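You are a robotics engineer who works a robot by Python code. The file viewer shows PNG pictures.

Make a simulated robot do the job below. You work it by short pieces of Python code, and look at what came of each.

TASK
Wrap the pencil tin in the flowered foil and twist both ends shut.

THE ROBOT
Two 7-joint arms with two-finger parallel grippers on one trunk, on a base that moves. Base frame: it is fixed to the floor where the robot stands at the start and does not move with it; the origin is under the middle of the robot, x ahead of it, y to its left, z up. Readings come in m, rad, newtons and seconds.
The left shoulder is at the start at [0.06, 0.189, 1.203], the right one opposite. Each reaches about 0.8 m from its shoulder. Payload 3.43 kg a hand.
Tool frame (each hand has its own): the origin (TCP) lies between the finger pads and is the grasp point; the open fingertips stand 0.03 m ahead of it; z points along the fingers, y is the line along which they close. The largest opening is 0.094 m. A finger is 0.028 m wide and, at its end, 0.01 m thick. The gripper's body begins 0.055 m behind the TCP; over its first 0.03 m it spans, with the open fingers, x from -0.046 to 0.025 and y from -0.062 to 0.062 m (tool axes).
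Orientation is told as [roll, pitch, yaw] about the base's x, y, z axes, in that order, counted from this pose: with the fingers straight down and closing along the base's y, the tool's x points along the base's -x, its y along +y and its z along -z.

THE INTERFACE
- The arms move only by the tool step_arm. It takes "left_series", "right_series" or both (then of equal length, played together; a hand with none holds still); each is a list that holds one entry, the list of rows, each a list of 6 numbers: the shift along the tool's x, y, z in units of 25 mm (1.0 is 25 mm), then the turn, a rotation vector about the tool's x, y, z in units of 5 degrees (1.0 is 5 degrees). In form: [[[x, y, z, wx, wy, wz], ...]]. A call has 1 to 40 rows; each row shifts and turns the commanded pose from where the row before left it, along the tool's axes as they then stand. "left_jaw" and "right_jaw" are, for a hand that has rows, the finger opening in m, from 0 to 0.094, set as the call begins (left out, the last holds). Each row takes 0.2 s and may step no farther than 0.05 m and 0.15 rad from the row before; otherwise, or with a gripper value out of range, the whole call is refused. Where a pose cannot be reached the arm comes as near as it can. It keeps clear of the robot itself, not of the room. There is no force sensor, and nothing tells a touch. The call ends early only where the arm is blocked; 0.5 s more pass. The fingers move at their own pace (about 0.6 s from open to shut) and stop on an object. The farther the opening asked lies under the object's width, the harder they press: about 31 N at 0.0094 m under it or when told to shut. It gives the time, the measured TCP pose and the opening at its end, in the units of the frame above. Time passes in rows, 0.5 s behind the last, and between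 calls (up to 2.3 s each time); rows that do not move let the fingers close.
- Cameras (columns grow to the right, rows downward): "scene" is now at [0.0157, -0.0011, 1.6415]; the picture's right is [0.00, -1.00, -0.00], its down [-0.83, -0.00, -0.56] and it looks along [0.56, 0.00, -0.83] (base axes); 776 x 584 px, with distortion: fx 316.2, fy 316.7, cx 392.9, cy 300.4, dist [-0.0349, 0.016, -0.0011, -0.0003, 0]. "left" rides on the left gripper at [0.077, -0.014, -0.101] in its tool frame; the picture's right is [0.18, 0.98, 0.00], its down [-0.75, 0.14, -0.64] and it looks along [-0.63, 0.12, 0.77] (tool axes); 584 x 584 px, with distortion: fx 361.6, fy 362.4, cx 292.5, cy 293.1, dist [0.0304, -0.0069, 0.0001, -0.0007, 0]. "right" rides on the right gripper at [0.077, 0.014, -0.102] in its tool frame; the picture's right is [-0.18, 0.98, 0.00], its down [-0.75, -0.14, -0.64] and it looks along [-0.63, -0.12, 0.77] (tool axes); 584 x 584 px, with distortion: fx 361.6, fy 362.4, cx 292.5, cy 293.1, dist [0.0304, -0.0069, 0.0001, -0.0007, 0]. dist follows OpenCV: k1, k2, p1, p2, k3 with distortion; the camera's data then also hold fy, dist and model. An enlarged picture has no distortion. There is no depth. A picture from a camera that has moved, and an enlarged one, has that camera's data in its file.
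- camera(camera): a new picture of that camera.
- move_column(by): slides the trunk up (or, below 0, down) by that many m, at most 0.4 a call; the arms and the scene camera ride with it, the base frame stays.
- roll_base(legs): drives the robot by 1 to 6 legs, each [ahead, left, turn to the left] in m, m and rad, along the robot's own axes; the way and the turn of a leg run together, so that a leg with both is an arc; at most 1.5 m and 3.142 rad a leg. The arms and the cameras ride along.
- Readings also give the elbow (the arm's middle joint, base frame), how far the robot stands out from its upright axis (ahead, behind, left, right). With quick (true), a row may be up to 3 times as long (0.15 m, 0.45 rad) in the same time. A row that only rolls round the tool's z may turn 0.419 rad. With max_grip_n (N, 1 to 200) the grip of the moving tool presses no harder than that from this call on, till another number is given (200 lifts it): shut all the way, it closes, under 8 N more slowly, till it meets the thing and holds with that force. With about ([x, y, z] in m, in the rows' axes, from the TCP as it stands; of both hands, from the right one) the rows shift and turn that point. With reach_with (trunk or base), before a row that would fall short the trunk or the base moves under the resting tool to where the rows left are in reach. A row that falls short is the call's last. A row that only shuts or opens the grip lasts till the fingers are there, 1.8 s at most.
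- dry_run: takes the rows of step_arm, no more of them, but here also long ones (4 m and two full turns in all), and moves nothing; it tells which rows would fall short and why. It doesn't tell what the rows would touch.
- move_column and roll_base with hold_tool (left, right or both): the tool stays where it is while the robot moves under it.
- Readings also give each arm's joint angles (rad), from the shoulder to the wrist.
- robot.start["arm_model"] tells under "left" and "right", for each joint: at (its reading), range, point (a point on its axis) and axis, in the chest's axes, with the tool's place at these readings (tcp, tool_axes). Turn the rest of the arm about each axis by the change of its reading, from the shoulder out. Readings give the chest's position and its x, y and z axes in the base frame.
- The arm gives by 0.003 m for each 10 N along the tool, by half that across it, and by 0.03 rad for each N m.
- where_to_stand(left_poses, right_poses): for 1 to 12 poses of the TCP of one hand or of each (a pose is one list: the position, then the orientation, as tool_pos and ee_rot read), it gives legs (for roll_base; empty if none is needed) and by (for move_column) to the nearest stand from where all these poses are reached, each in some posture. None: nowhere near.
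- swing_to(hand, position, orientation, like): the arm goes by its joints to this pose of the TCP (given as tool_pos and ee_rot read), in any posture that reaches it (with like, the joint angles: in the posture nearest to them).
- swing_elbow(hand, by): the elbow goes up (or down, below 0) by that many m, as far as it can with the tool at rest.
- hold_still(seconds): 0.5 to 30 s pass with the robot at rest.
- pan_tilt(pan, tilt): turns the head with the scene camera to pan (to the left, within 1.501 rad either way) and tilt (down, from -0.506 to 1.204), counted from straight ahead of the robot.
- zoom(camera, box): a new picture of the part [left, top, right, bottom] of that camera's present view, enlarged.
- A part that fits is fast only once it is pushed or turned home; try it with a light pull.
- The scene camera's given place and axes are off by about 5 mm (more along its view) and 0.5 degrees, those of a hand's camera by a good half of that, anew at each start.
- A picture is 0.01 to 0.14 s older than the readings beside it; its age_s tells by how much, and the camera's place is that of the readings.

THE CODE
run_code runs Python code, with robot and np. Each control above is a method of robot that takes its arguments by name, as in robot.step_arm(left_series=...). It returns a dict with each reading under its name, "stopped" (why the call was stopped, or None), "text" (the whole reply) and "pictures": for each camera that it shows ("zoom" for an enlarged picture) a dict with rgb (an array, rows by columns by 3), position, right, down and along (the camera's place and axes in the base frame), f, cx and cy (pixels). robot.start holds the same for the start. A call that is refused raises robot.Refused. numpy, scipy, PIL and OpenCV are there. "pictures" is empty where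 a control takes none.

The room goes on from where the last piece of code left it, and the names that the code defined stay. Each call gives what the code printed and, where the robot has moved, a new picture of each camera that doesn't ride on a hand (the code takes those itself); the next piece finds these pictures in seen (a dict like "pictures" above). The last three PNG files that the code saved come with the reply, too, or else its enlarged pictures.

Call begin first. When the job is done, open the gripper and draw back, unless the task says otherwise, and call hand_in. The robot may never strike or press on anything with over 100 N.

Request:
begin()

```text
The code runs in /workdir/runs/start0.
clock: 0.0
left_tool_pos: [0.4132, 0.1691, 0.9743]
left_ee_rot: [0.0, 0.002, -0.001]
left_gripper_width: 0.0939
left_joint angles: [-0.051, 0.36, 0.625, 1.726, 0.0, 0.433, 0.051]
left_elbow: [0.267, 0.1771, 1.4093]
right_tool_pos: [0.3224, -0.4345, 1.0654]
right_ee_rot: [0.0, 0.001, 0.0]
right_gripper_width: 0.0938
right_joint angles: [0.756, 0.298, 0.305, 1.885, 0.0, 0.651, -0.756]
right_elbow: [0.1829, -0.3002, 1.466]
trunk travel left (down, up): [-0.775, 0.215]
robot x, y, heading: [-0.001, 0.0017, -0.002]
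stands out: [0.459, 0.23, 0.257, 0.496]
chest position: [0.0019, -0.0019, 1.2017]
chest axes: [[1.0, 0.0, -0.0013], [0.0, 1.0, 0.0007], [0.0013, -0.0007, 1.0]]
head pan, tilt: [0.002, 0.969]
at 0 s; pictures: scene
```

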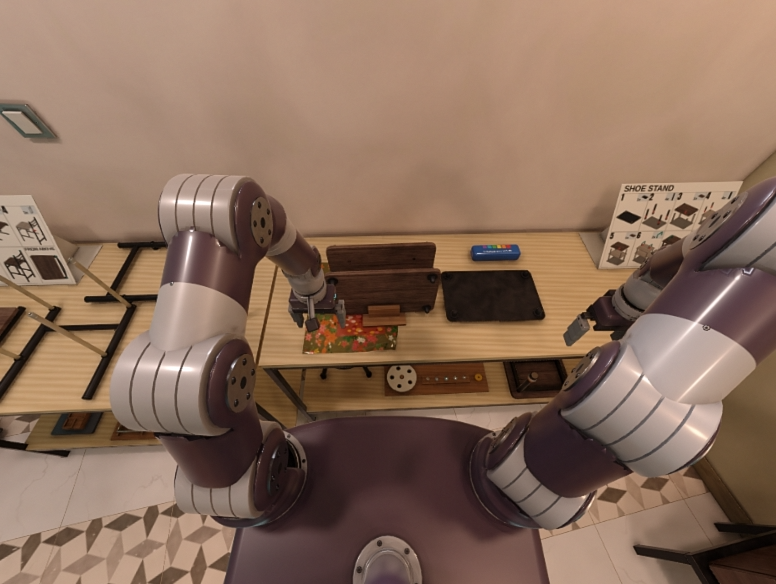

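```python
print(robot.start.keys())
print(robot.start['text'])
from PIL import Image
r=robot.zoom(camera='scene',box=[270,215,570,385])
print(r['text'])
print({k:v for k,v in r['pictures']['zoom'].items() if k!='rgb'}, r['pictures']['zoom']['rgb'].shape)
Image.fromarray(r['pictures']['zoom']['rgb']).save('z0.png')
for c in ['left','right']:
    r=robot.camera(camera=c)
    Image.fromarray(r['pictures'][c]['rgb']).save(c+'.png')
print(robot.start['arm_model'])
```

```text
dict_keys(['stopped', 'text', 'clock', 'left_tool_pos', 'left_ee_rot', 'left_gripper_width', 'left_joint angles', 'left_elbow', 'right_tool_pos', 'right_ee_rot', 'right_gripper_width', 'right_joint angles', 'right_elbow', 'trunk travel left (down, up)', 'robot x, y, heading', 'stands out', 'chest position', 'chest axes', 'head pan, tilt', 'pictures', 'arm_model'])
clock: 0.0
left_tool_pos: [0.4132, 0.1691, 0.9743]
left_ee_rot: [0.0, 0.002, -0.001]
left_gripper_width: 0.0939
left_joint angles: [-0.051, 0.36, 0.625, 1.726, 0.0, 0.433, 0.051]
left_elbow: [0.267, 0.1771, 1.4093]
right_tool_pos: [0.3224, -0.4345, 1.0654]
right_ee_rot: [0.0, 0.001, 0.0]
right_gripper_width: 0.0938
right_joint angles: [0.756, 0.298, 0.305, 1.885, 0.0, 0.651, -0.756]
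right_elbow: [0.1829, -0.3002, 1.466]
trunk travel left (down, up): [-0.775, 0.215]
robot x, y, heading: [-0.001, 0.0017, -0.002]
stands out: [0.459, 0.23, 0.257, 0.496]
chest position: [0.0019, -0.0019, 1.2017]
chest axes: [[1.0, 0.0, -0.0013], [0.0, 1.0, 0.0007], [0.0013, -0.0007, 1.0]]
head pan, tilt: [0.002, 0.969]
2.56 times; it has an f, cx and cy of its own
{'position': array([ 1.5700e-02, -1.1000e-03,  1.6415e+00]), 'right': array([ 9.e-04, -1.e+00, -7.e-04]), 'down': array([-8.253e-01, -3.000e-04, -5.647e-01]), 'along': array([ 0.5647,  0.0011, -0.8253]), 'f': 809.5, 'cx': 316.8, 'cy': 292.3, 'age_s': 0.039} (584, 776, 3)
{'left': {'at': [-0.05114, 0.35867, 0.62483, 1.72561, -0.00017, 0.43214, 0.05114], 'range': [[-2.25147, 2.25147], [-0.31416, 2.70526], [-0.45379, 1.65806], [0.03491, 2.56563], [-2.86234, 2.86234], [-2.00713, 0.95993], [-3.00197, 3.00197]], 'point': [[0.0585, 0.1896, -0.0997], [0.0584, 0.1897, 0.0003], [0.1139, 0.187, 0.1491], [0.265, 0.1793, 0.2084], [0.3327, 0.1758, 0.1444], [0.4099, 0.1717, -0.0225], [0.41, 0.1717, -0.0925]], 'axis': [[-0.0013, 0.0007, 1.0], [0.0511, 0.9987, -0.0007], [0.0511, 0.9987, -0.0007], [0.0511, 0.9987, -0.0007], [-0.4198, 0.0221, 0.9074], [0.0512, 0.9987, -0.0006], [-0.0016, 0.0007, 1.0]], 'slides': [False, False, False, False, False, False, False], 'tcp': [0.4103, 0.1716, -0.2275], 'tool_axes': [[-1.0, 0.0001, -0.0016], [0.0001, 1.0, -0.0007], [0.0016, -0.0007, -1.0]]}, 'right': {'at': [0.75538, 0.29775, 0.30613, 1.88548, 0.00017, 0.65188, -0.75573], 'range': [[-2.25147, 2.25147], [-0.31416, 2.70526], [-0.45379, 1.65806], [0.03491, 2.56563], [-2.86234, 2.86234], [-2.00713, 0.95993], [-3.00197, 3.00197]], 'point': [[0.0585, -0.188, -0.0994], [0.0584, -0.1879, 0.0006], [0.0921, -0.2198, 0.1525], [0.1784, -0.3011, 0.2636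], [0.2367, -0.356, 0.216], [0.3182, -0.4327, 0.07], [0.3183, -0.4327, 0.0]], 'axis': [[0.0013, -0.0007, -1.0], [0.6856, 0.728, 0.0004], [0.6856, 0.728, 0.0004], [0.6856, 0.728, 0.0004], [0.4429, -0.4167, -0.7939], [0.6857, 0.7279, 0.0005], [0.0017, -0.0009, -1.0]], 'slides': [False, False, False, False, False, False, False], 'tcp': [0.3185, -0.4328, -0.135], 'tool_axes': [[-1.0, 0.0, -0.0017], [0.0, 1.0, -0.0009], [0.0017, -0.0009, -1.0]]}}
at 0 s; pictures: z0.png, left.png, right.png
```

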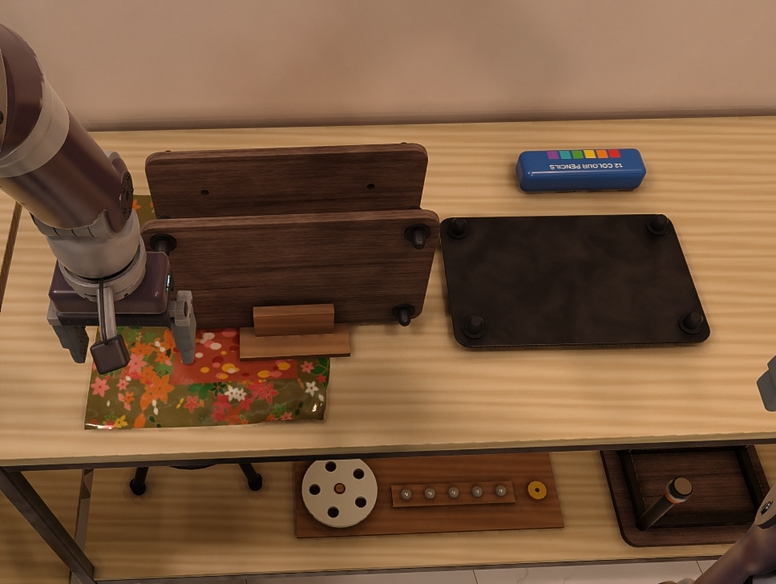

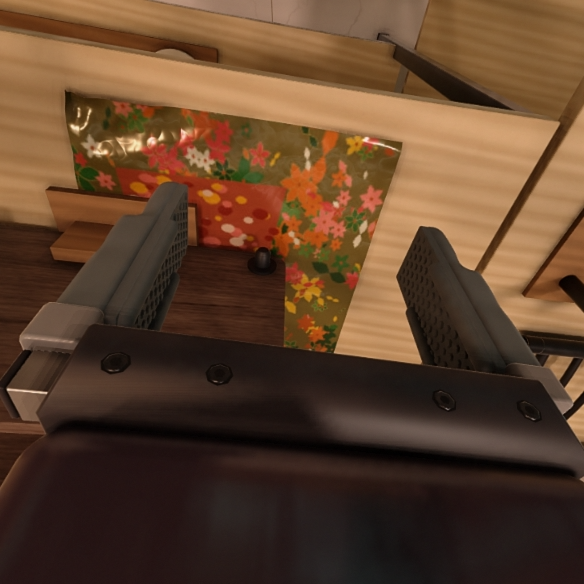

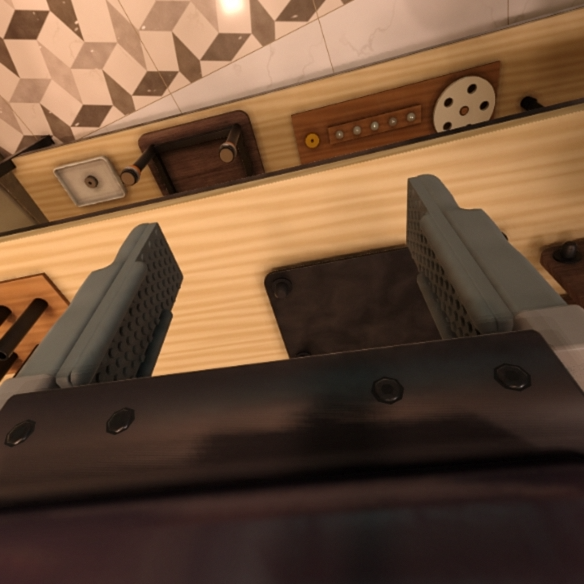

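```python
def save(p,n): Image.fromarray(p['rgb']).save(n)
def zoom(cam,box,n='z.png'):
    r=robot.zoom(camera=cam,box=box); p=r['pictures']['zoom']; save(p,n); return p
z1=zoom('scene',[295,275,425,372],'z1.png')
z2=zoom('scene',[310,225,450,330],'z2.png')
z3=zoom('left',[30,60,430,360],'z3.png')
```

```text
at 0 s; pictures: z1.png, z2.png, z3.png
```

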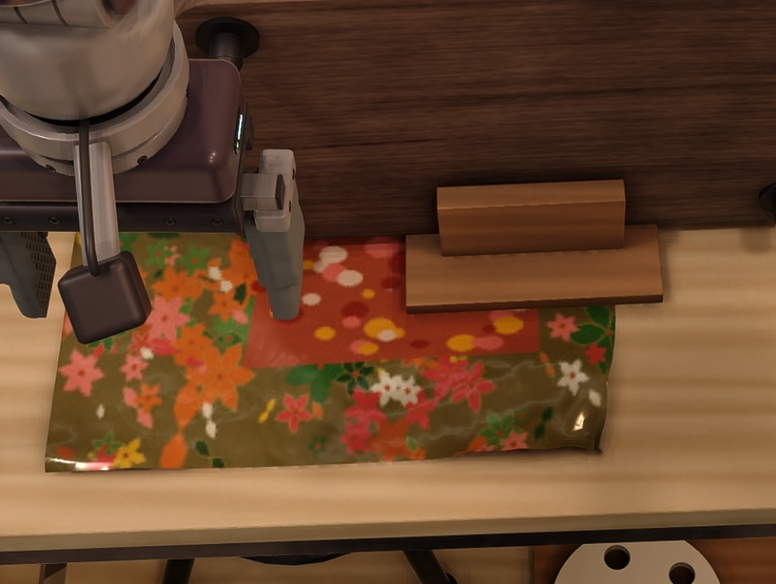

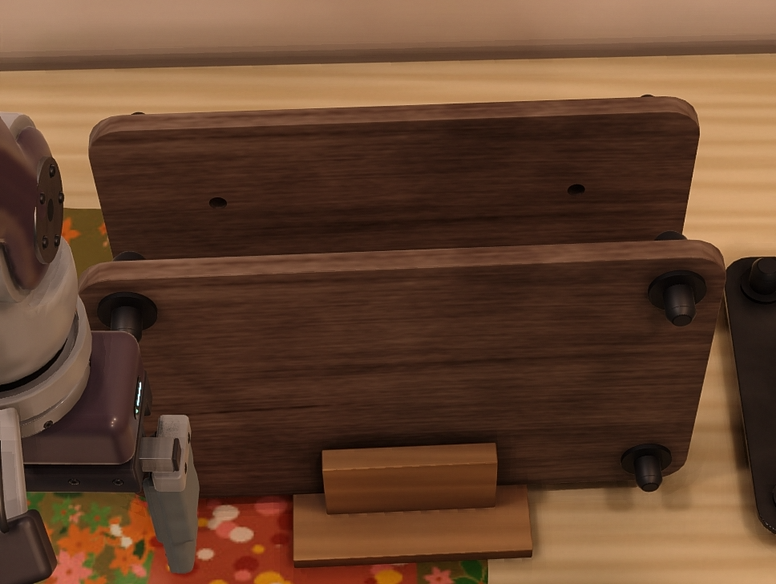

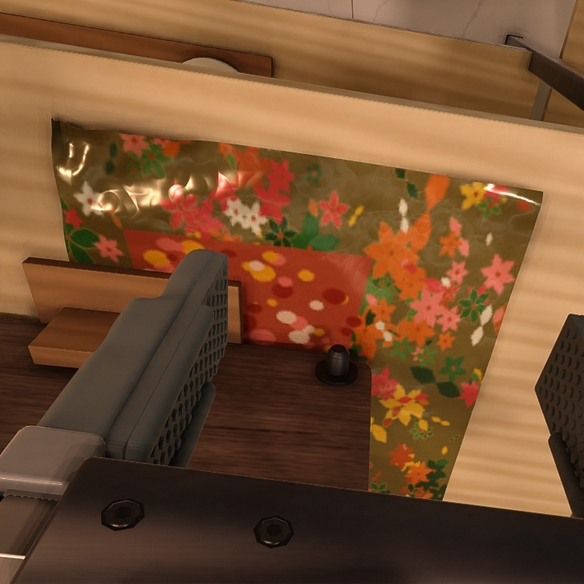

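```python
import cv2, json
from scipy.spatial.transform import Rotation as Rot, Slerp
np.set_printoptions(precision=4,suppress=True)
R0=np.diag([-1.,1,-1])
def rpy2R(r): return Rot.from_euler('xyz',r).as_matrix()@R0
def R2rpy(R): return Rot.from_matrix(R@R0).as_euler('xyz')
S={'r':robot.start}
def upd(r):
    if 'left_tool_pos' in r: S['r']=r
    return r
def pose(h):
    r=S['r']; return np.array(r[h+'_tool_pos']), rpy2R(r[h+'_ee_rot'])
def rows_between(p0,Ra,p1,Rb,n):
    rows=[];rv=Rot.from_matrix(Ra.T@Rb).as_rotvec()/n; R=Ra
    for i in range(n):
        d=R.T@((p1-p0)/n)
        rows.append(list(d/0.025)+list(np.degrees(rv)/5))
        R=R@Rot.from_rotvec(rv).as_matrix()
    return rows
def nsteps(p0,Ra,p1,Rb,v,w):
    return max(1,int(np.ceil(np.linalg.norm(p1-p0)/v-1e-6)),int(np.ceil(Rot.from_matrix(Ra.T@Rb).magnitude()/w-1e-6)))
def path_rows(h,wps,v=0.03,w=0.12):
    p,R=pose(h); rows=[]
    for wp in wps:
        p1=np.array(wp[0],float) if wp[0] is not None else p; R1=wp[1] if wp[1] is not None else R
        n=wp[2] if len(wp)>2 else nsteps(p,R,p1,R1,v,w)
        rows+=rows_between(p,R,p1,R1,n); p,R=p1,R1
    return rows
def show(r=None):
    r=r or S['r']
    print('t',r['clock'],'stopped',r['stopped'])
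    for h in ['left','right']:
        print(' ',h,r[h+'_tool_pos'],r[h+'_ee_rot'],'w',r[h+'_gripper_width'],'q',r[h+'_joint angles'])
def go(h,wps,jaw=None,v=0.03,w=0.12,**kw):
    rows=path_rows(h,wps,v,w)
    for i in range(0,len(rows),40):
        a={h+'_series':[[[float(x) for x in rw] for rw in rows[i:i+40]]]}
        if jaw is not None and i==0: a[h+'_jaw']=jaw
        r=upd(robot.step_arm(**a,**kw))
        if r['stopped']: print('STOP',r['stopped']); break
    return r
def dry(h,wps,v=0.03,w=0.12):
    rows=path_rows(h,wps,v,w)
    r=robot.dry_run(**{h+'_series':[[[float(x) for x in rw] for rw in rows]]}); print(r['text']); return r
DIST={'scene':(316.2,316.7,392.9,300.4,[-0.0349,0.016,-0.0011,-0.0003,0]),'left':(361.6,362.4,292.5,293.1,[0.0304,-0.0069,0.0001,-0.0007,0]),'right':(361.6,362.4,292.5,293.1,[0.0304,-0.0069,0.0001,-0.0007,0])}
def cam(c,n=None):
    r=robot.camera(camera=c); p=r['pictures'][c]; save(p,n or c+'.png'); return p
def ray(p,uv):
    if 'dist' in p:
        K=np.array([[p['f'],0,p['cx']],[0,p.get('fy',p['f']),p['cy']],[0,0,1]])
        x,y=cv2.undistortPoints(np.array([[uv]],float),K,np.array(p['dist'],float))[0,0]
    else: x,y=(uv[0]-p['cx'])/p['f'],(uv[1]-p['cy'])/p['f']
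    d=np.array(p['right'])*x+np.array(p['down'])*y+np.array(p['along'])
    return np.array(p['position']),d/np.linalg.norm(d)
def onz(p,uv,z):
    o,d=ray(p,uv); return o+d*(z-o[2])/d[2]
def tri(*obs):
    A=np.zeros((3,3));b=np.zeros(3);rs=[ray(p,uv) for p,uv in obs]
    for o,d in rs:
        M=np.eye(3)-np.outer(d,d);A+=M;b+=M@o
    x=np.linalg.solve(A,b)
    return x,[round(float(np.linalg.norm(np.cross(x-o,d))),4) for o,d in rs]
def proj(p,X):
    X=np.atleast_2d(X)-np.array(p['position']); c=X@np.array([p['right'],p['down'],p['along']]).T
    if 'dist' in p:
        K=np.array([[p['f'],0,p['cx']],[0,p.get('fy',p['f']),p['cy']],[0,0,1]])
        return cv2.projectPoints(c,np.zeros(3),np.zeros(3),K,np.array(p['dist'],float))[0][:,0]
    return np.c_[c[:,0]/c[:,2]*p['f']+p['cx'],c[:,1]/c[:,2]*p['f']+p['cy']]
print({k:v for k,v in robot.start['pictures']['scene'].items() if k!='rgb'})
for a,b in [((46,471),(543,192)),((601,454),(52,119)),((247,366),(365,255)),((662,302),(23,260)),((408,313),(243,282))]:
    print(tri((z1,a),(z3,b)))
r=go('left',[([0.36,0.42,1.06],rpy2R([0,0,0]))]); show()
print(r['text']); print(r['pictures'].keys())
```

```text
{'position': array([ 0.0157, -0.0011,  1.6415]), 'right': array([ 0.0009, -1.    , -0.0007]), 'down': array([-0.8253, -0.0003, -0.5647]), 'along': array([ 0.5647,  0.0011, -0.8253]), 'f': 316.2, 'cx': 392.9, 'cy': 300.4, 'fy': 316.7, 'dist': array([-0.0349,  0.016 , -0.0011, -0.0003,  0.    ]), 'model': 'radial', 'age_s': 0.039}
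(array([0.4136, 0.2643, 0.7764]), [0.0048, 0.0048])
(array([ 0.4329, -0.0077,  0.7537]), [0.0023, 0.0023])
(array([0.4485, 0.1669, 0.8207]), [0.0024, 0.0024])
(array([ 0.5217, -0.0418,  0.7538]), [0.0032, 0.0032])
(array([0.5123, 0.0957, 0.7553]), [0.0047, 0.0047])
t 3.2 stopped None
  left [0.3589, 0.4218, 1.0602] [0.0, 0.002, -0.001] w 0.0939 q [0.663, 0.269, 0.48, 1.684, -0.002, 0.709, -0.663]
  right [0.3215, -0.4338, 1.0659] [0.0, 0.001, 0.0] w 0.0938 q [0.754, 0.3, 0.305, 1.883, 0.0, 0.654, -0.754]
clock: 3.2
left_tool_pos: [0.3589, 0.4218, 1.0602]
left_ee_rot: [0.0, 0.002, -0.001]
left_gripper_width: 0.0939
left_joint angles: [0.663, 0.269, 0.48, 1.684, -0.002, 0.709, -0.663]
left_elbow: [0.2008, 0.2963, 1.4502]
right_tool_pos: [0.3215, -0.4338, 1.0659]
right_ee_rot: [0.0, 0.001, 0.0]
right_gripper_width: 0.0938
right_joint angles: [0.754, 0.3, 0.305, 1.883, 0.0, 0.654, -0.754]
right_elbow: [0.1817, -0.3013, 1.4674]
left joints allow a turn about the tool's z of: [2.269, -3.665]
trunk travel left (down, up): [-0.775, 0.215]
robot x, y, heading: [-0.001, 0.0017, -0.002]
stands out: [0.414, 0.23, 0.484, 0.496]
chest position: [0.0018, -0.0001, 1.2028]
chest axes: [[1.0, 0.0, -0.0011], [0.0, 1.0, 0.0001], [0.0011, -0.0001, 1.0]]
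head pan, tilt: [0.002, 0.969]
dict_keys([])
at 3 s; pictures: scene
```

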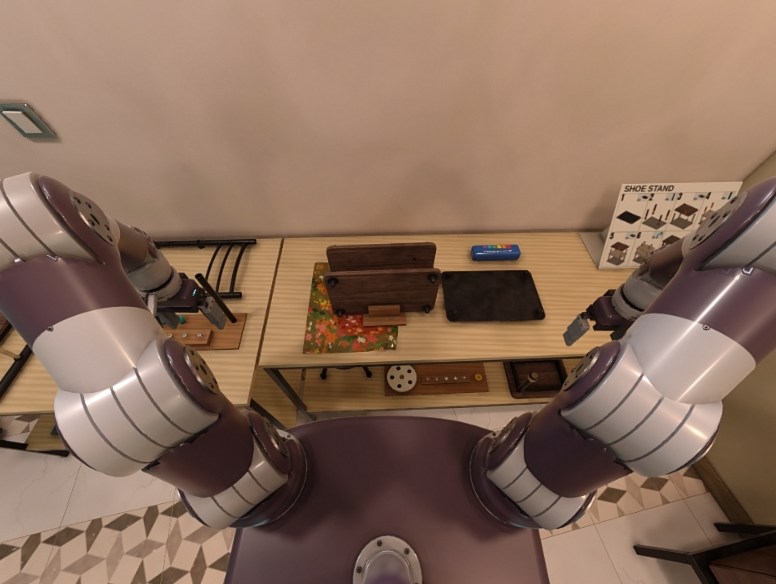

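```python
z4=zoom('scene',[290,235,450,360],'z4.png')
z5=zoom('scene',[430,225,560,325],'z5.png')
z6=zoom('scene',[240,200,640,440],'z6.png')
for n,uv in dict(nl=(304,353),nr=(396,349),fl=(315,262),tinl=(471,258),tinr=(520,258),tablefl=(258,367),tablebl=(283,238)).items():
    print(n,onz(seen['scene'],uv,0.75))
```

```text
nl [0.4294 0.2741 0.75  ]
nr [ 0.4437 -0.0091  0.75  ]
fl [0.7988 0.2917 0.75  ]
tinl [ 0.8193 -0.2938  0.75  ]
tinr [ 0.82   -0.4803  0.75  ]
tablefl [0.3828 0.4058 0.75  ]
tablebl [0.9248 0.4372 0.75  ]
at 3 s; pictures: z4.png, z5.png, z6.png
```

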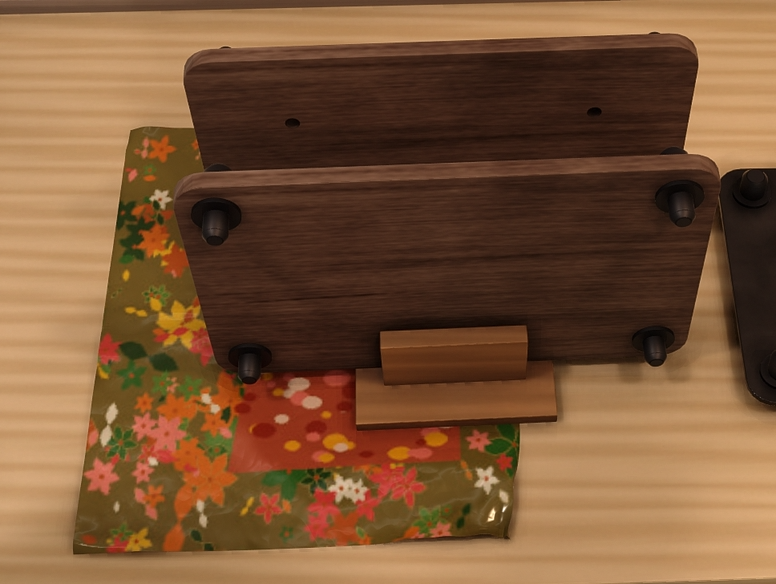

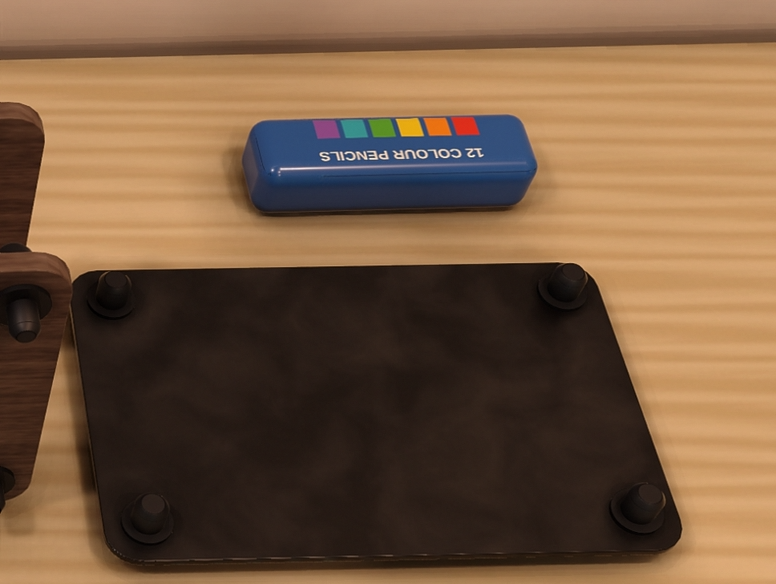

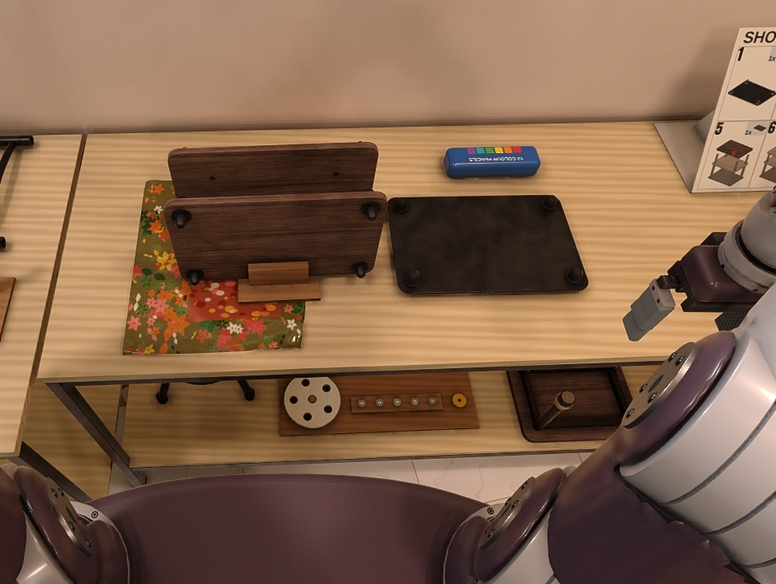

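```python
Rv=rpy2R([0,0,-np.pi/2])
Rv=Rot.from_euler('x',-0.45).as_matrix()@Rv
print(Rv)
dry('left',[([0.58,0.36,0.95],Rv)])
```

```text
[[-0.      1.      0.    ]
 [ 0.9004  0.     -0.435 ]
 [-0.435  -0.     -0.9004]]
left hand would fall short: row 11, 12, 13, 14 (row 11: joint 6 at its end (1 is at the shoulder); short by 0.014 m and 0.087 rad; another posture of the arm reaches the last pose; with reach_with the robot looks for a place from which the rows are in reach)
at 3 s; pictures: scene
```

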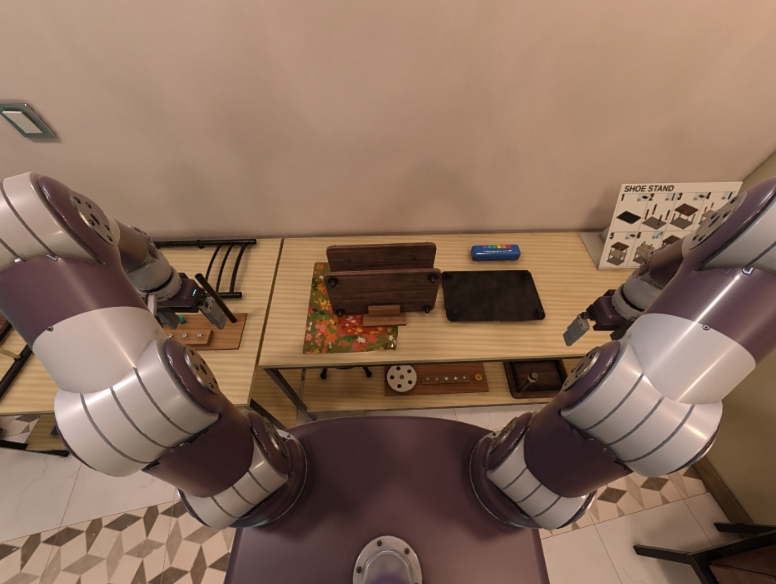

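```python
from scipy.optimize import least_squares
AM=robot.start['arm_model']
def fk_chest(h,q,allpts=False):
    m=AM[h]; R=np.eye(3); t=np.zeros(3); pts=[]
    for i in range(7):
        a=np.array(m['axis'][i]);a=a/np.linalg.norm(a);p=np.array(m['point'][i])
        pts.append(R@p+t)
        Ri=Rot.from_rotvec(a*(q[i]-m['at'][i])).as_matrix()
        t=R@(p-Ri@p)+t; R=R@Ri
    P=R@np.array(m['tcp'])+t; RR=R@np.array(m['tool_axes']).T
    return (P,RR,np.array(pts)) if allpts else (P,RR)
def chest():
    r=S['r']; return np.array(r['chest position']),np.array(r['chest axes']).T
def fk(h,q,ch=None,allpts=False):
    c,C=ch or chest(); o=fk_chest(h,q,True)
    return (c+C@o[0],C@o[1],c+o[2]@C.T) if allpts else (c+C@o[0],C@o[1])
def ik(h,p,R,q0,ch=None,wq=0.002,marg=0.03):
    rg=np.array(AM[h]['range']); lo,hi=rg[:,0]+marg,rg[:,1]-marg
    q0=np.clip(np.array(q0,float),lo+1e-4,hi-1e-4)
    def f(q):
        P,RR=fk(h,q,ch); return np.r_[P-p,0.2*Rot.from_matrix(R.T@RR).as_rotvec(),wq*(q-q0)]
    s=least_squares(f,q0,bounds=(lo,hi),max_nfev=60); e=f(s.x)
    return s.x,np.linalg.norm(e[:3]),np.linalg.norm(e[3:6])/0.2
def qnow(h): return np.array(S['r'][h+'_joint angles'])
print(fk('left',qnow('left')))
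Rv=Rot.from_euler('x',-0.15).as_matrix()@rpy2R([0,0,-np.pi/2])
dry('left',[([0.58,0.37,0.93],Rv)])
```

```text
(array([0.358 , 0.4224, 1.0609]), array([[-1.    ,  0.0015, -0.0009],
       [ 0.0015,  1.    ,  0.0001],
       [ 0.0009,  0.0001, -1.    ]]))
left hand would fall short: row 14 (row 14: joint 6 at its end (1 is at the shoulder); short by 0.017 m and 0.105 rad; no clear posture reaches the last pose from here; it does with the base 0.1 m ahead and 0.0 to the left; it does with the tool turned by [0.262, 0.0, 0.0] rad about the base axes; with reach_with the robot looks for a place from which the rows are in reach)
at 3 s; pictures: scene
```

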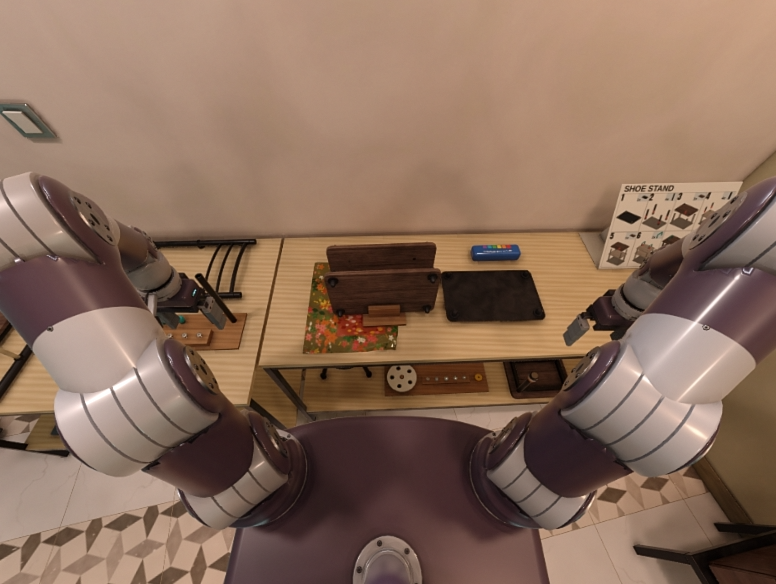

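```python
def Rx(a): return Rot.from_euler('x',a).as_matrix()
def Ry(a): return Rot.from_euler('y',a).as_matrix()
def Rz(a): return Rot.from_euler('z',a).as_matrix()
Rv=Ry(-0.35)@rpy2R([0,0,-np.pi/2])
print(Rv)
d=dry('left',[([0.62,0.36,0.93],Rv)]); print(d.keys())
if 'fall short' not in d['text']:
    go('left',[([0.62,0.36,0.93],Rv)]);show()
    pl1=cam('left')
```

```text
[[-0.      0.9394  0.3429]
 [ 1.      0.      0.    ]
 [-0.      0.3429 -0.9394]]
every row is in reach
dict_keys(['stopped', 'text', 'every row is in reach', 'pictures'])
t 6.6 stopped None
  left [0.619, 0.3594, 0.9315] [0.353, 0.0, -1.57] w 0.0939 q [0.339, 0.993, 0.384, 0.951, 0.25, 0.487, -2.11]
  right [0.3208, -0.4326, 1.0655] [0.0, 0.001, 0.0] w 0.0938 q [0.756, 0.297, 0.307, 1.887, 0.0, 0.653, -0.757]
at 7 s; pictures: scene, left.png
```

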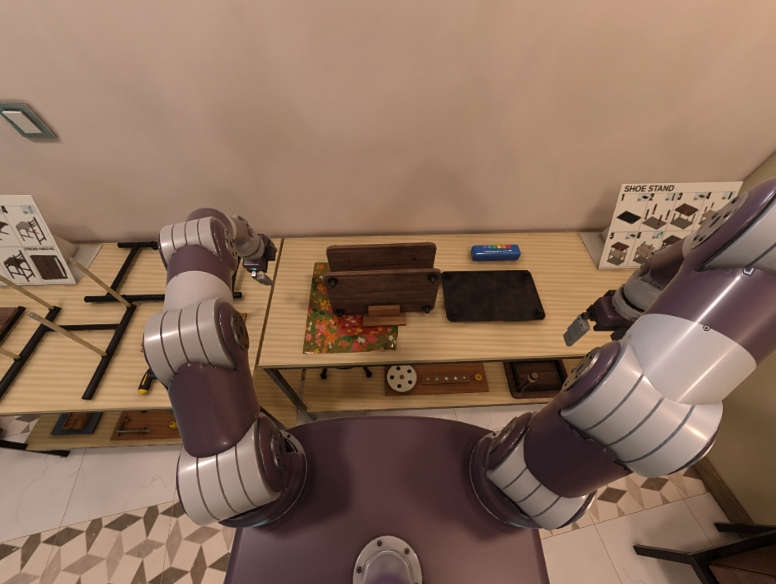

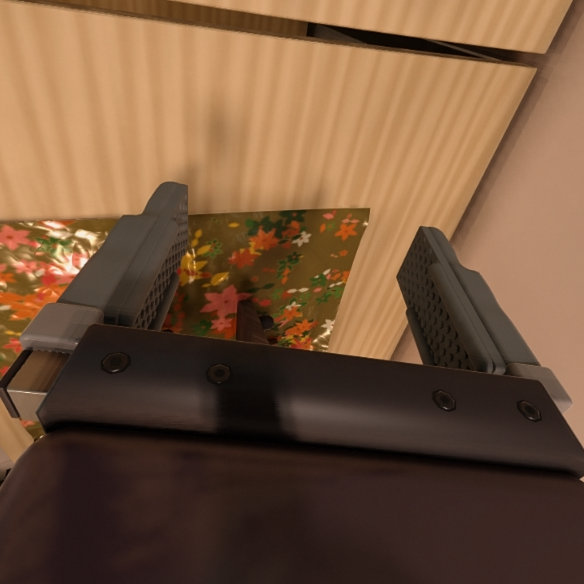

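```python
def Rzx(z,x):
    z=np.array(z,float);z/=np.linalg.norm(z);x=np.array(x,float);x=x-z*(x@z);x/=np.linalg.norm(x)
    return np.c_[x,np.cross(z,x),z]
rng=np.random.default_rng(0)
def iks(h,p,R,n=12,ch=None):
    rg=np.array(AM[h]['range']);out=[]
    for i in range(n):
        q0=qnow(h) if i==0 else rng.uniform(rg[:,0],rg[:,1])
        if i: q0[0]*=0.4; q0[1:4]=[0.7,0.5,1.5]
        q,e,er=ik(h,np.array(p),R,q0,ch)
        if e<0.002 and er<0.01 and not any(np.abs(q-o).max()<0.3 for o in out): out.append(q)
    return out
Rv=Rzx([0.3,-0.7,-0.6],[0,0,1])
for q in iks('left',[0.56,0.33,0.86],Rv): print(q, fk('left',q,None,True)[2][[3,5]].ravel())
Rv2=Rzx([0.3,-0.7,-0.6],[0,0,-1])
for q in iks('left',[0.56,0.33,0.86],Rv2): print('b',q)
```

```text
[ 0.5855  1.517   0.1342  0.7512 -2.164  -1.1992 -2.3511] [0.3233 0.3631 1.1637 0.4964 0.4778 0.9869]
b [ 0.5856  1.4912  0.2103  0.684  -2.1699 -1.2089  0.8059]
at 7 s; pictures: none, as the robot has not moved
```

```python
Rv=Rzx([0.45,-0.5,-0.72],[0,0,-1])
wps=[([0.52,0.33,0.93],Rv),([0.52,0.30,0.84],Rv)]
d=dry('left',wps)
if 'fall short' not in d['text']:
    go('left',wps);show()
    pl2=cam('left')
```

```text
every row is in reach
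t 10.3 stopped None
  left [0.5223, 0.3011, 0.841] [0.001, -0.751, -0.834] w 0.0939 q [0.534, 1.009, 0.745, 0.969, 1.321, 0.761, -2.527]
  right [0.3213, -0.4325, 1.0654] [0.0, 0.001, 0.0] w 0.0938 q [0.756, 0.298, 0.305, 1.885, 0.0, 0.653, -0.756]
at 10 s; pictures: scene, left.png
```

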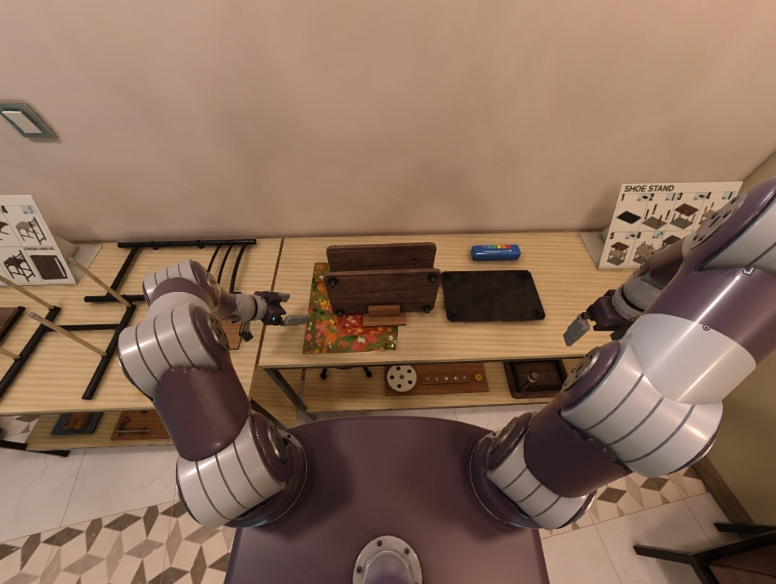

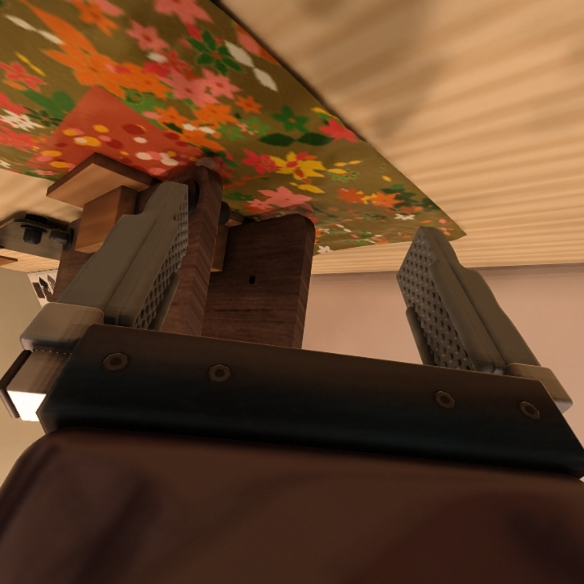

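```python
def zoomr(cam,box,n='z.png'):
    r=robot.zoom(camera=cam,box=box); p=r['pictures']['zoom']; Image.fromarray(p['rgb'][::-1,::-1]).save(n); return p
za=zoomr('left',[0,70,200,270],'za.png')
zb=zoomr('left',[150,120,370,340],'zb.png')
```

```text
at 10 s; pictures: za.png, zb.png
```

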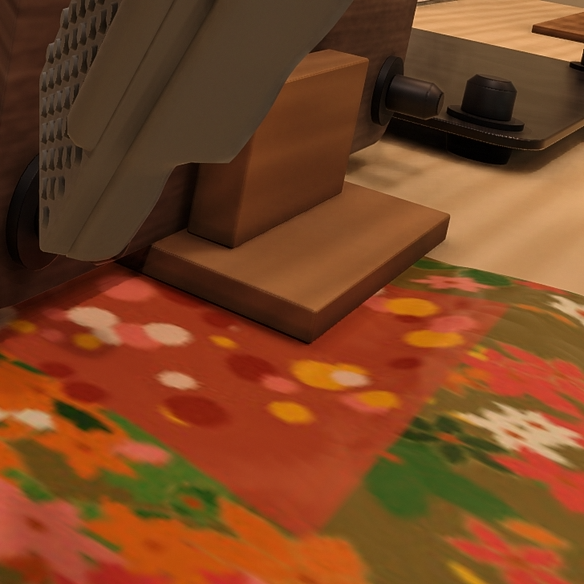

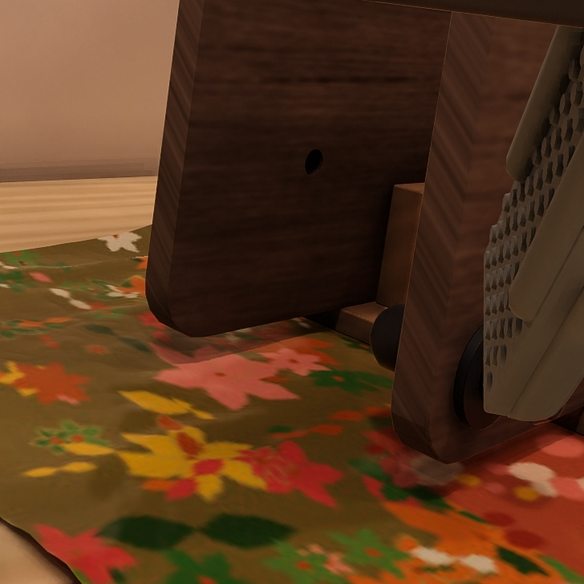

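```python
go('left',[([0.50,0.33,0.95],None)])
for pan,n in [(-0.9,'pr.png'),(0.9,'pl.png')]:
    r=upd(robot.pan_tilt(pan=pan,tilt=0.8))
    p=r['pictures'].get('scene') or robot.camera(camera='scene')['pictures']['scene']
    save(p,n); globals()[n[:2]]=p
upd(robot.pan_tilt(pan=0,tilt=0.97));
```

```text
at 17 s; pictures: scene, pr.png, pl.png
```

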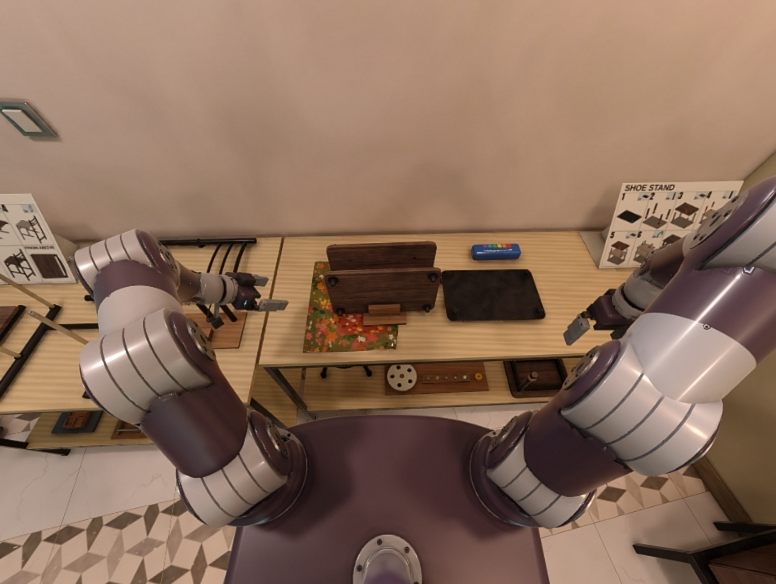

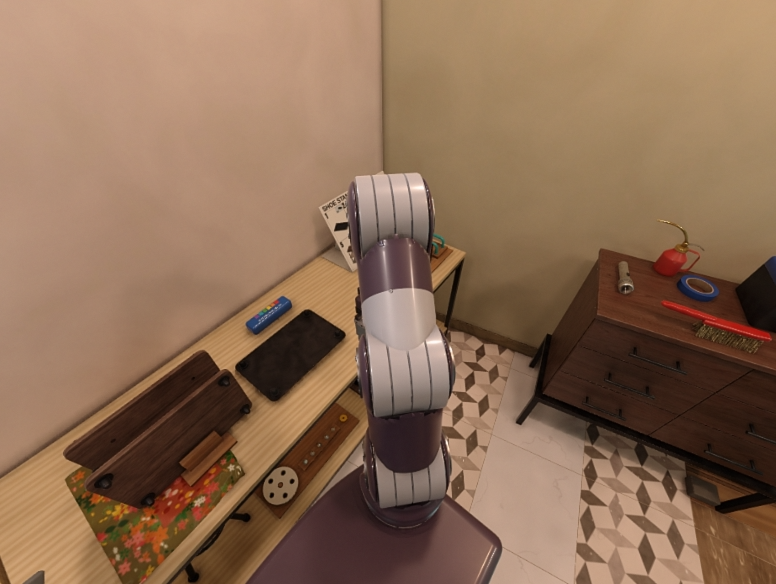

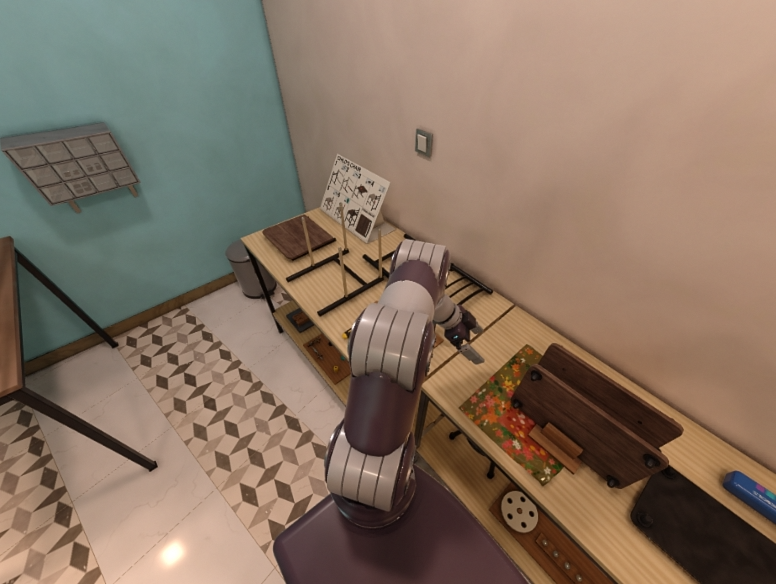

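```python
go('right',[([0.38,-0.12,1.10],None)])
for pan,tilt,n in [(-0.8,0.85,'pr.png'),(1.5,0.6,'pl.png')]:
    r=upd(robot.pan_tilt(pan=pan,tilt=tilt))
    p=r['pictures'].get('scene') or robot.camera(camera='scene')['pictures']['scene']
    save(p,n); globals()[n[:2]]=p
upd(robot.pan_tilt(pan=0,tilt=0.97));
prc=cam('right')
```

```text
at 26 s; pictures: scene, pr.png, pl.png, right.png
```

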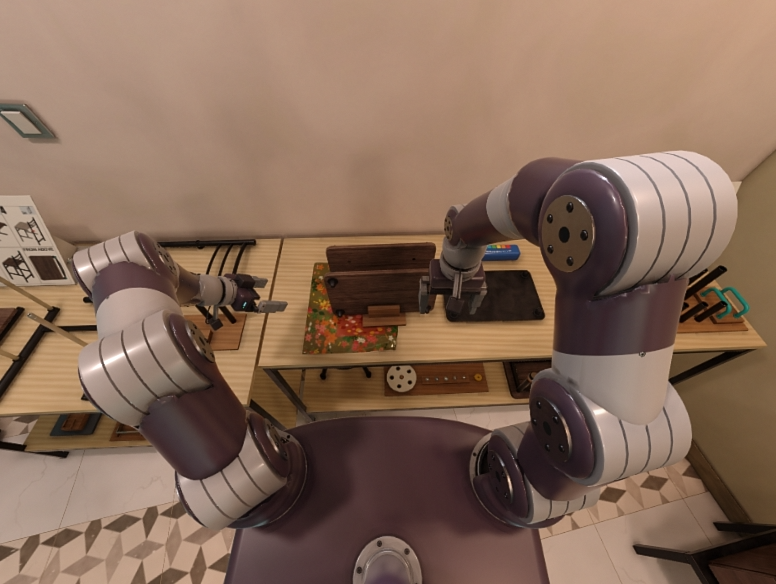

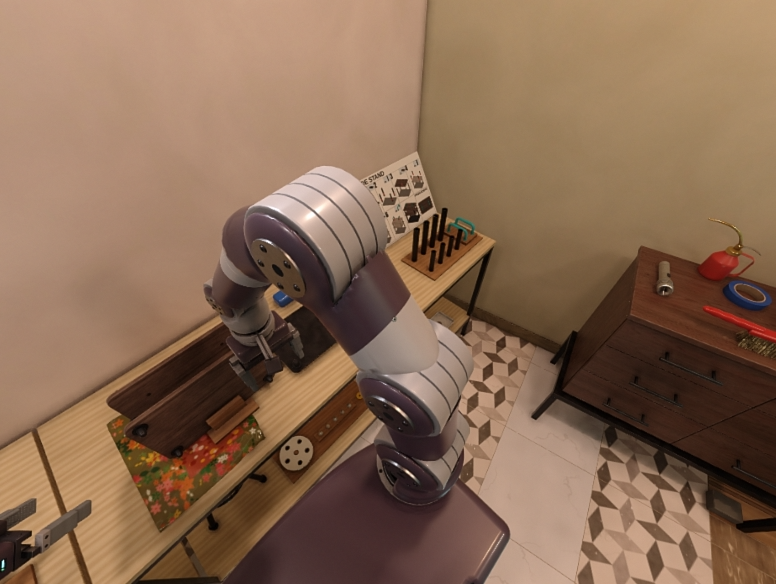

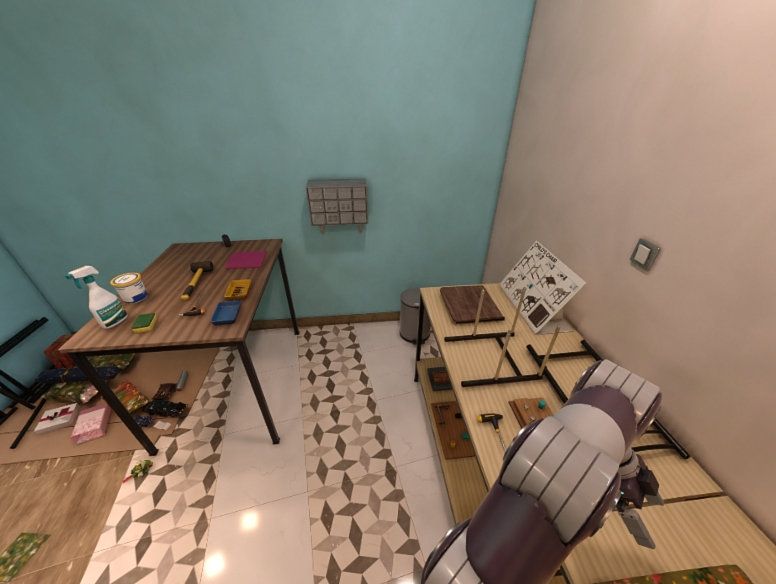

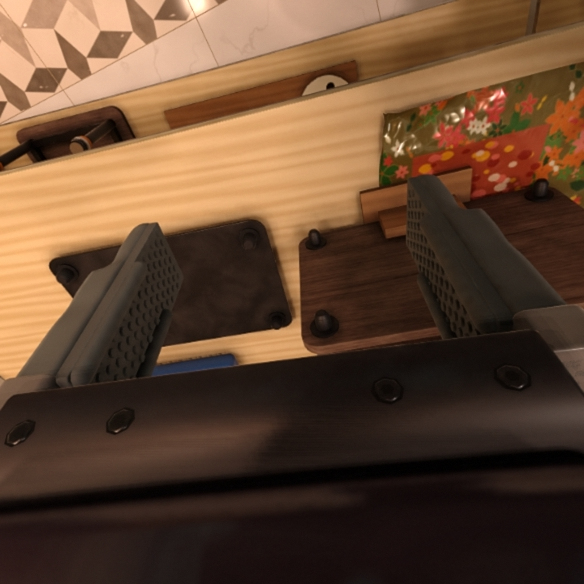

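```python
upd(robot.pan_tilt(pan=1.5,tilt=0.7))
zz=zoom('scene',[0,290,330,584],'z1.png')
upd(robot.pan_tilt(pan=0,tilt=0.97));
go('right',[([0.45,-0.62,1.12],None)])
prc=cam('right')
```

```text
at 34 s; pictures: scene, z1.png, right.png
```

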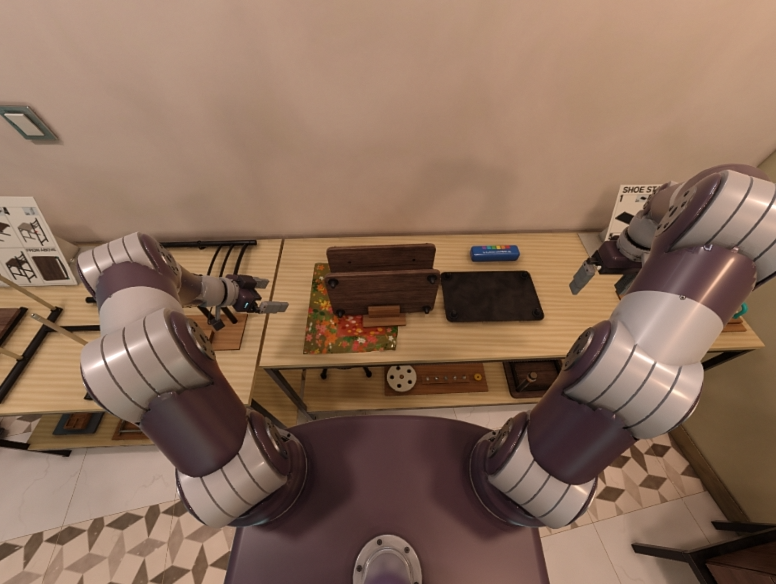

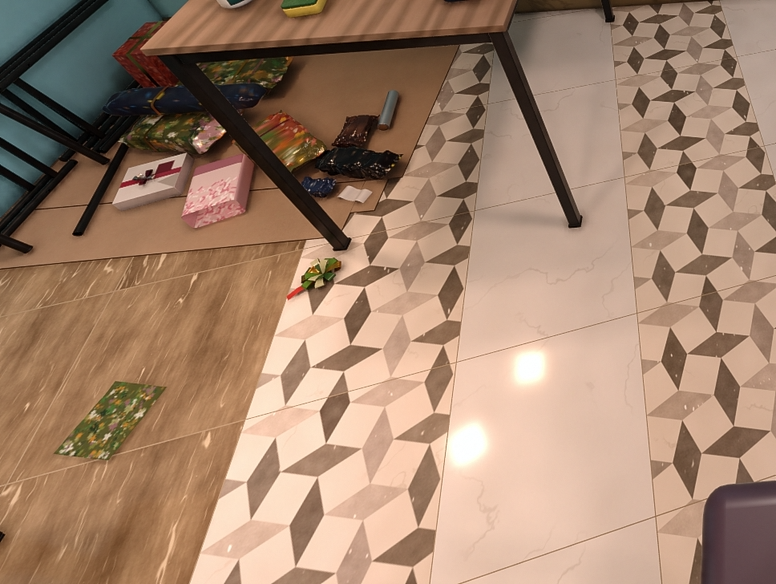

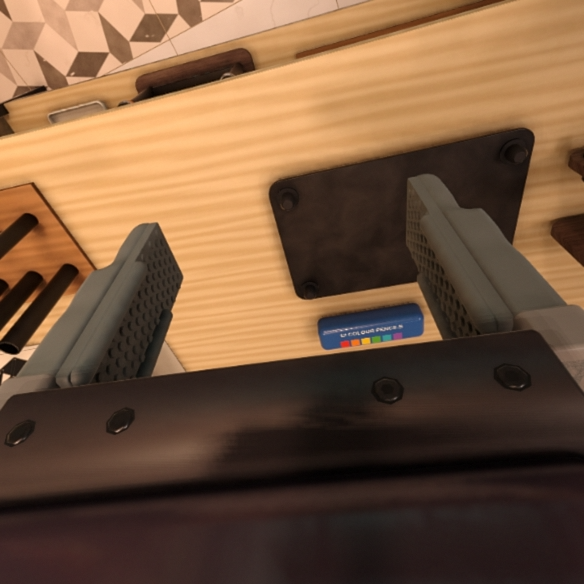

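```python
print('far left foil',tri((z4,(130,129)),(pl1,(370,208)),(pl2,(466,236))))
print('table back left',tri((z6,(86,134)),(pl1,(537,68))))
def unr(uv): return (583-uv[0],583-uv[1])
print('rack base corner near-left top',tri((z4,(356,425)),(za,unr((316,316)))))
print('rack base corner near-right top',tri((z4,(557,416)),(za,unr((451,213)))))
print('upright top front right',tri((z4,(527,338)),(za,unr((367,63)))))
print('patch corner',tri((z4,(230,472)),(za,unr((307,538))),(z3,(365,255))))
for n,uv in dict(posts=(33,183),black_nr=(272,183),black_fr=(298,297),black_nl=(532,130),tin_r=(319,333),tin_l=(424,320),edge=(100,119),edge2=(450,15),poster=(186,371)).items():
    print(n,onz(prc,uv,0.75))
```

```text
far left foil (array([0.7909, 0.2875, 0.7462]), [0.0078, 0.0023, 0.0061])
table back left (array([0.9012, 0.4238, 0.7633]), [0.0063, 0.0063])
rack base corner near-left top (array([0.5203, 0.0967, 0.7517]), [0.0027, 0.0027])
rack base corner near-right top (array([ 0.5289, -0.0426,  0.7514]), [0.0017, 0.0017])
upright top front right (array([ 0.5594, -0.0218,  0.7996]), [0.0042, 0.0042])
patch corner (array([0.4858, 0.1773, 0.7424]), [0.007, 0.0012, 0.0075])
posts [ 0.486  -0.8236  0.75  ]
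black_nr [ 0.5414 -0.5134  0.75  ]
black_fr [ 0.7452 -0.5143  0.75  ]
black_nl [ 0.5353 -0.1926  0.75  ]
tin_r [ 0.8389 -0.4914  0.75  ]
tin_l [ 0.839 -0.303  0.75 ]
edge [ 0.429  -0.6959  0.75  ]
edge2 [ 0.4044 -0.2992  0.75  ]
poster [ 0.901  -0.7746  0.75  ]
at 34 s; pictures: none, as the robot has not moved
```

```python
Rd=rpy2R([0,0,0])
go('left',[([0.48,0.35,0.88],Rd),([0.48,0.35,0.80],Rd)],jaw=0.0);show()
def rel(h,d=(0,0,0),rv=(0,0,0),n=1,jaw=None,**kw):
    p,R=pose(h)
    rows=rows_between(p,R,p+np.array(d,float),Rot.from_rotvec(rv).as_matrix()@R,n)
    a={h+'_series':[[[float(x) for x in rw] for rw in rows]]}
    if jaw is not None:a[h+'_jaw']=jaw
    r=upd(robot.step_arm(**a,**kw))
    if r['stopped']: print('STOP',r['stopped'])
    return r
z=pose('left')[0][2]
rel('left',(0,0,-0.012));z-=0.012
for i in range(10):
    rel('left',(0,0,-0.0025));z-=0.0025
    p=pose('left')[0];print(round(z,4),p,S['r']['left_ee_rot'],S['r']['chest position'])
    if p[2]-z>0.004:break
rel('left',(0,0,0.03));print(z+0.03,pose('left')[0])
```

```text
t 36.9 stopped None
  left [0.4794, 0.3504, 0.7996] [-0.002, -0.002, -0.003] w 0.0 q [0.37, 1.236, 0.251, 1.26, 0.01, 0.393, -0.382]
  right [0.4268, -0.4614, 1.1127] [-0.005, -0.01, 0.003] w 0.0938 q [0.644, 0.538, 0.175, 1.471, 0.003, 0.948, -0.648]
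0.7851 [0.4787 0.349  0.7845] [-0.002, -0.004, -0.003] [0.0033, -0.001, 1.2118]
0.7826 [0.4789 0.3499 0.7825] [-0.002, -0.004, -0.003] [0.0032, -0.001, 1.2118]
0.7801 [0.478  0.3489 0.78  ] [-0.002, -0.004, -0.003] [0.0032, -0.001, 1.2118]
0.7776 [0.4792 0.349  0.7762] [-0.002, -0.004, -0.003] [0.0032, -0.001, 1.2118]
0.7751 [0.4785 0.3497 0.774 ] [-0.002, -0.004, -0.003] [0.0032, -0.001, 1.2118]
0.7726 [0.478  0.3488 0.7717] [-0.002, -0.004, -0.003] [0.0032, -0.001, 1.2118]
0.7701 [0.4782 0.3489 0.7698] [-0.002, -0.002, -0.003] [0.003, -0.0011, 1.2119]
0.7676 [0.4787 0.3488 0.7698] [0.001, 0.003, -0.002] [0.0022, -0.0007, 1.2114]
0.7651 [0.4787 0.3488 0.7698] [0.001, 0.002, -0.002] [0.002, -0.0009, 1.2114]
0.7951000000000005 [0.4777 0.3488 0.7954]
at 44 s; pictures: scene
```

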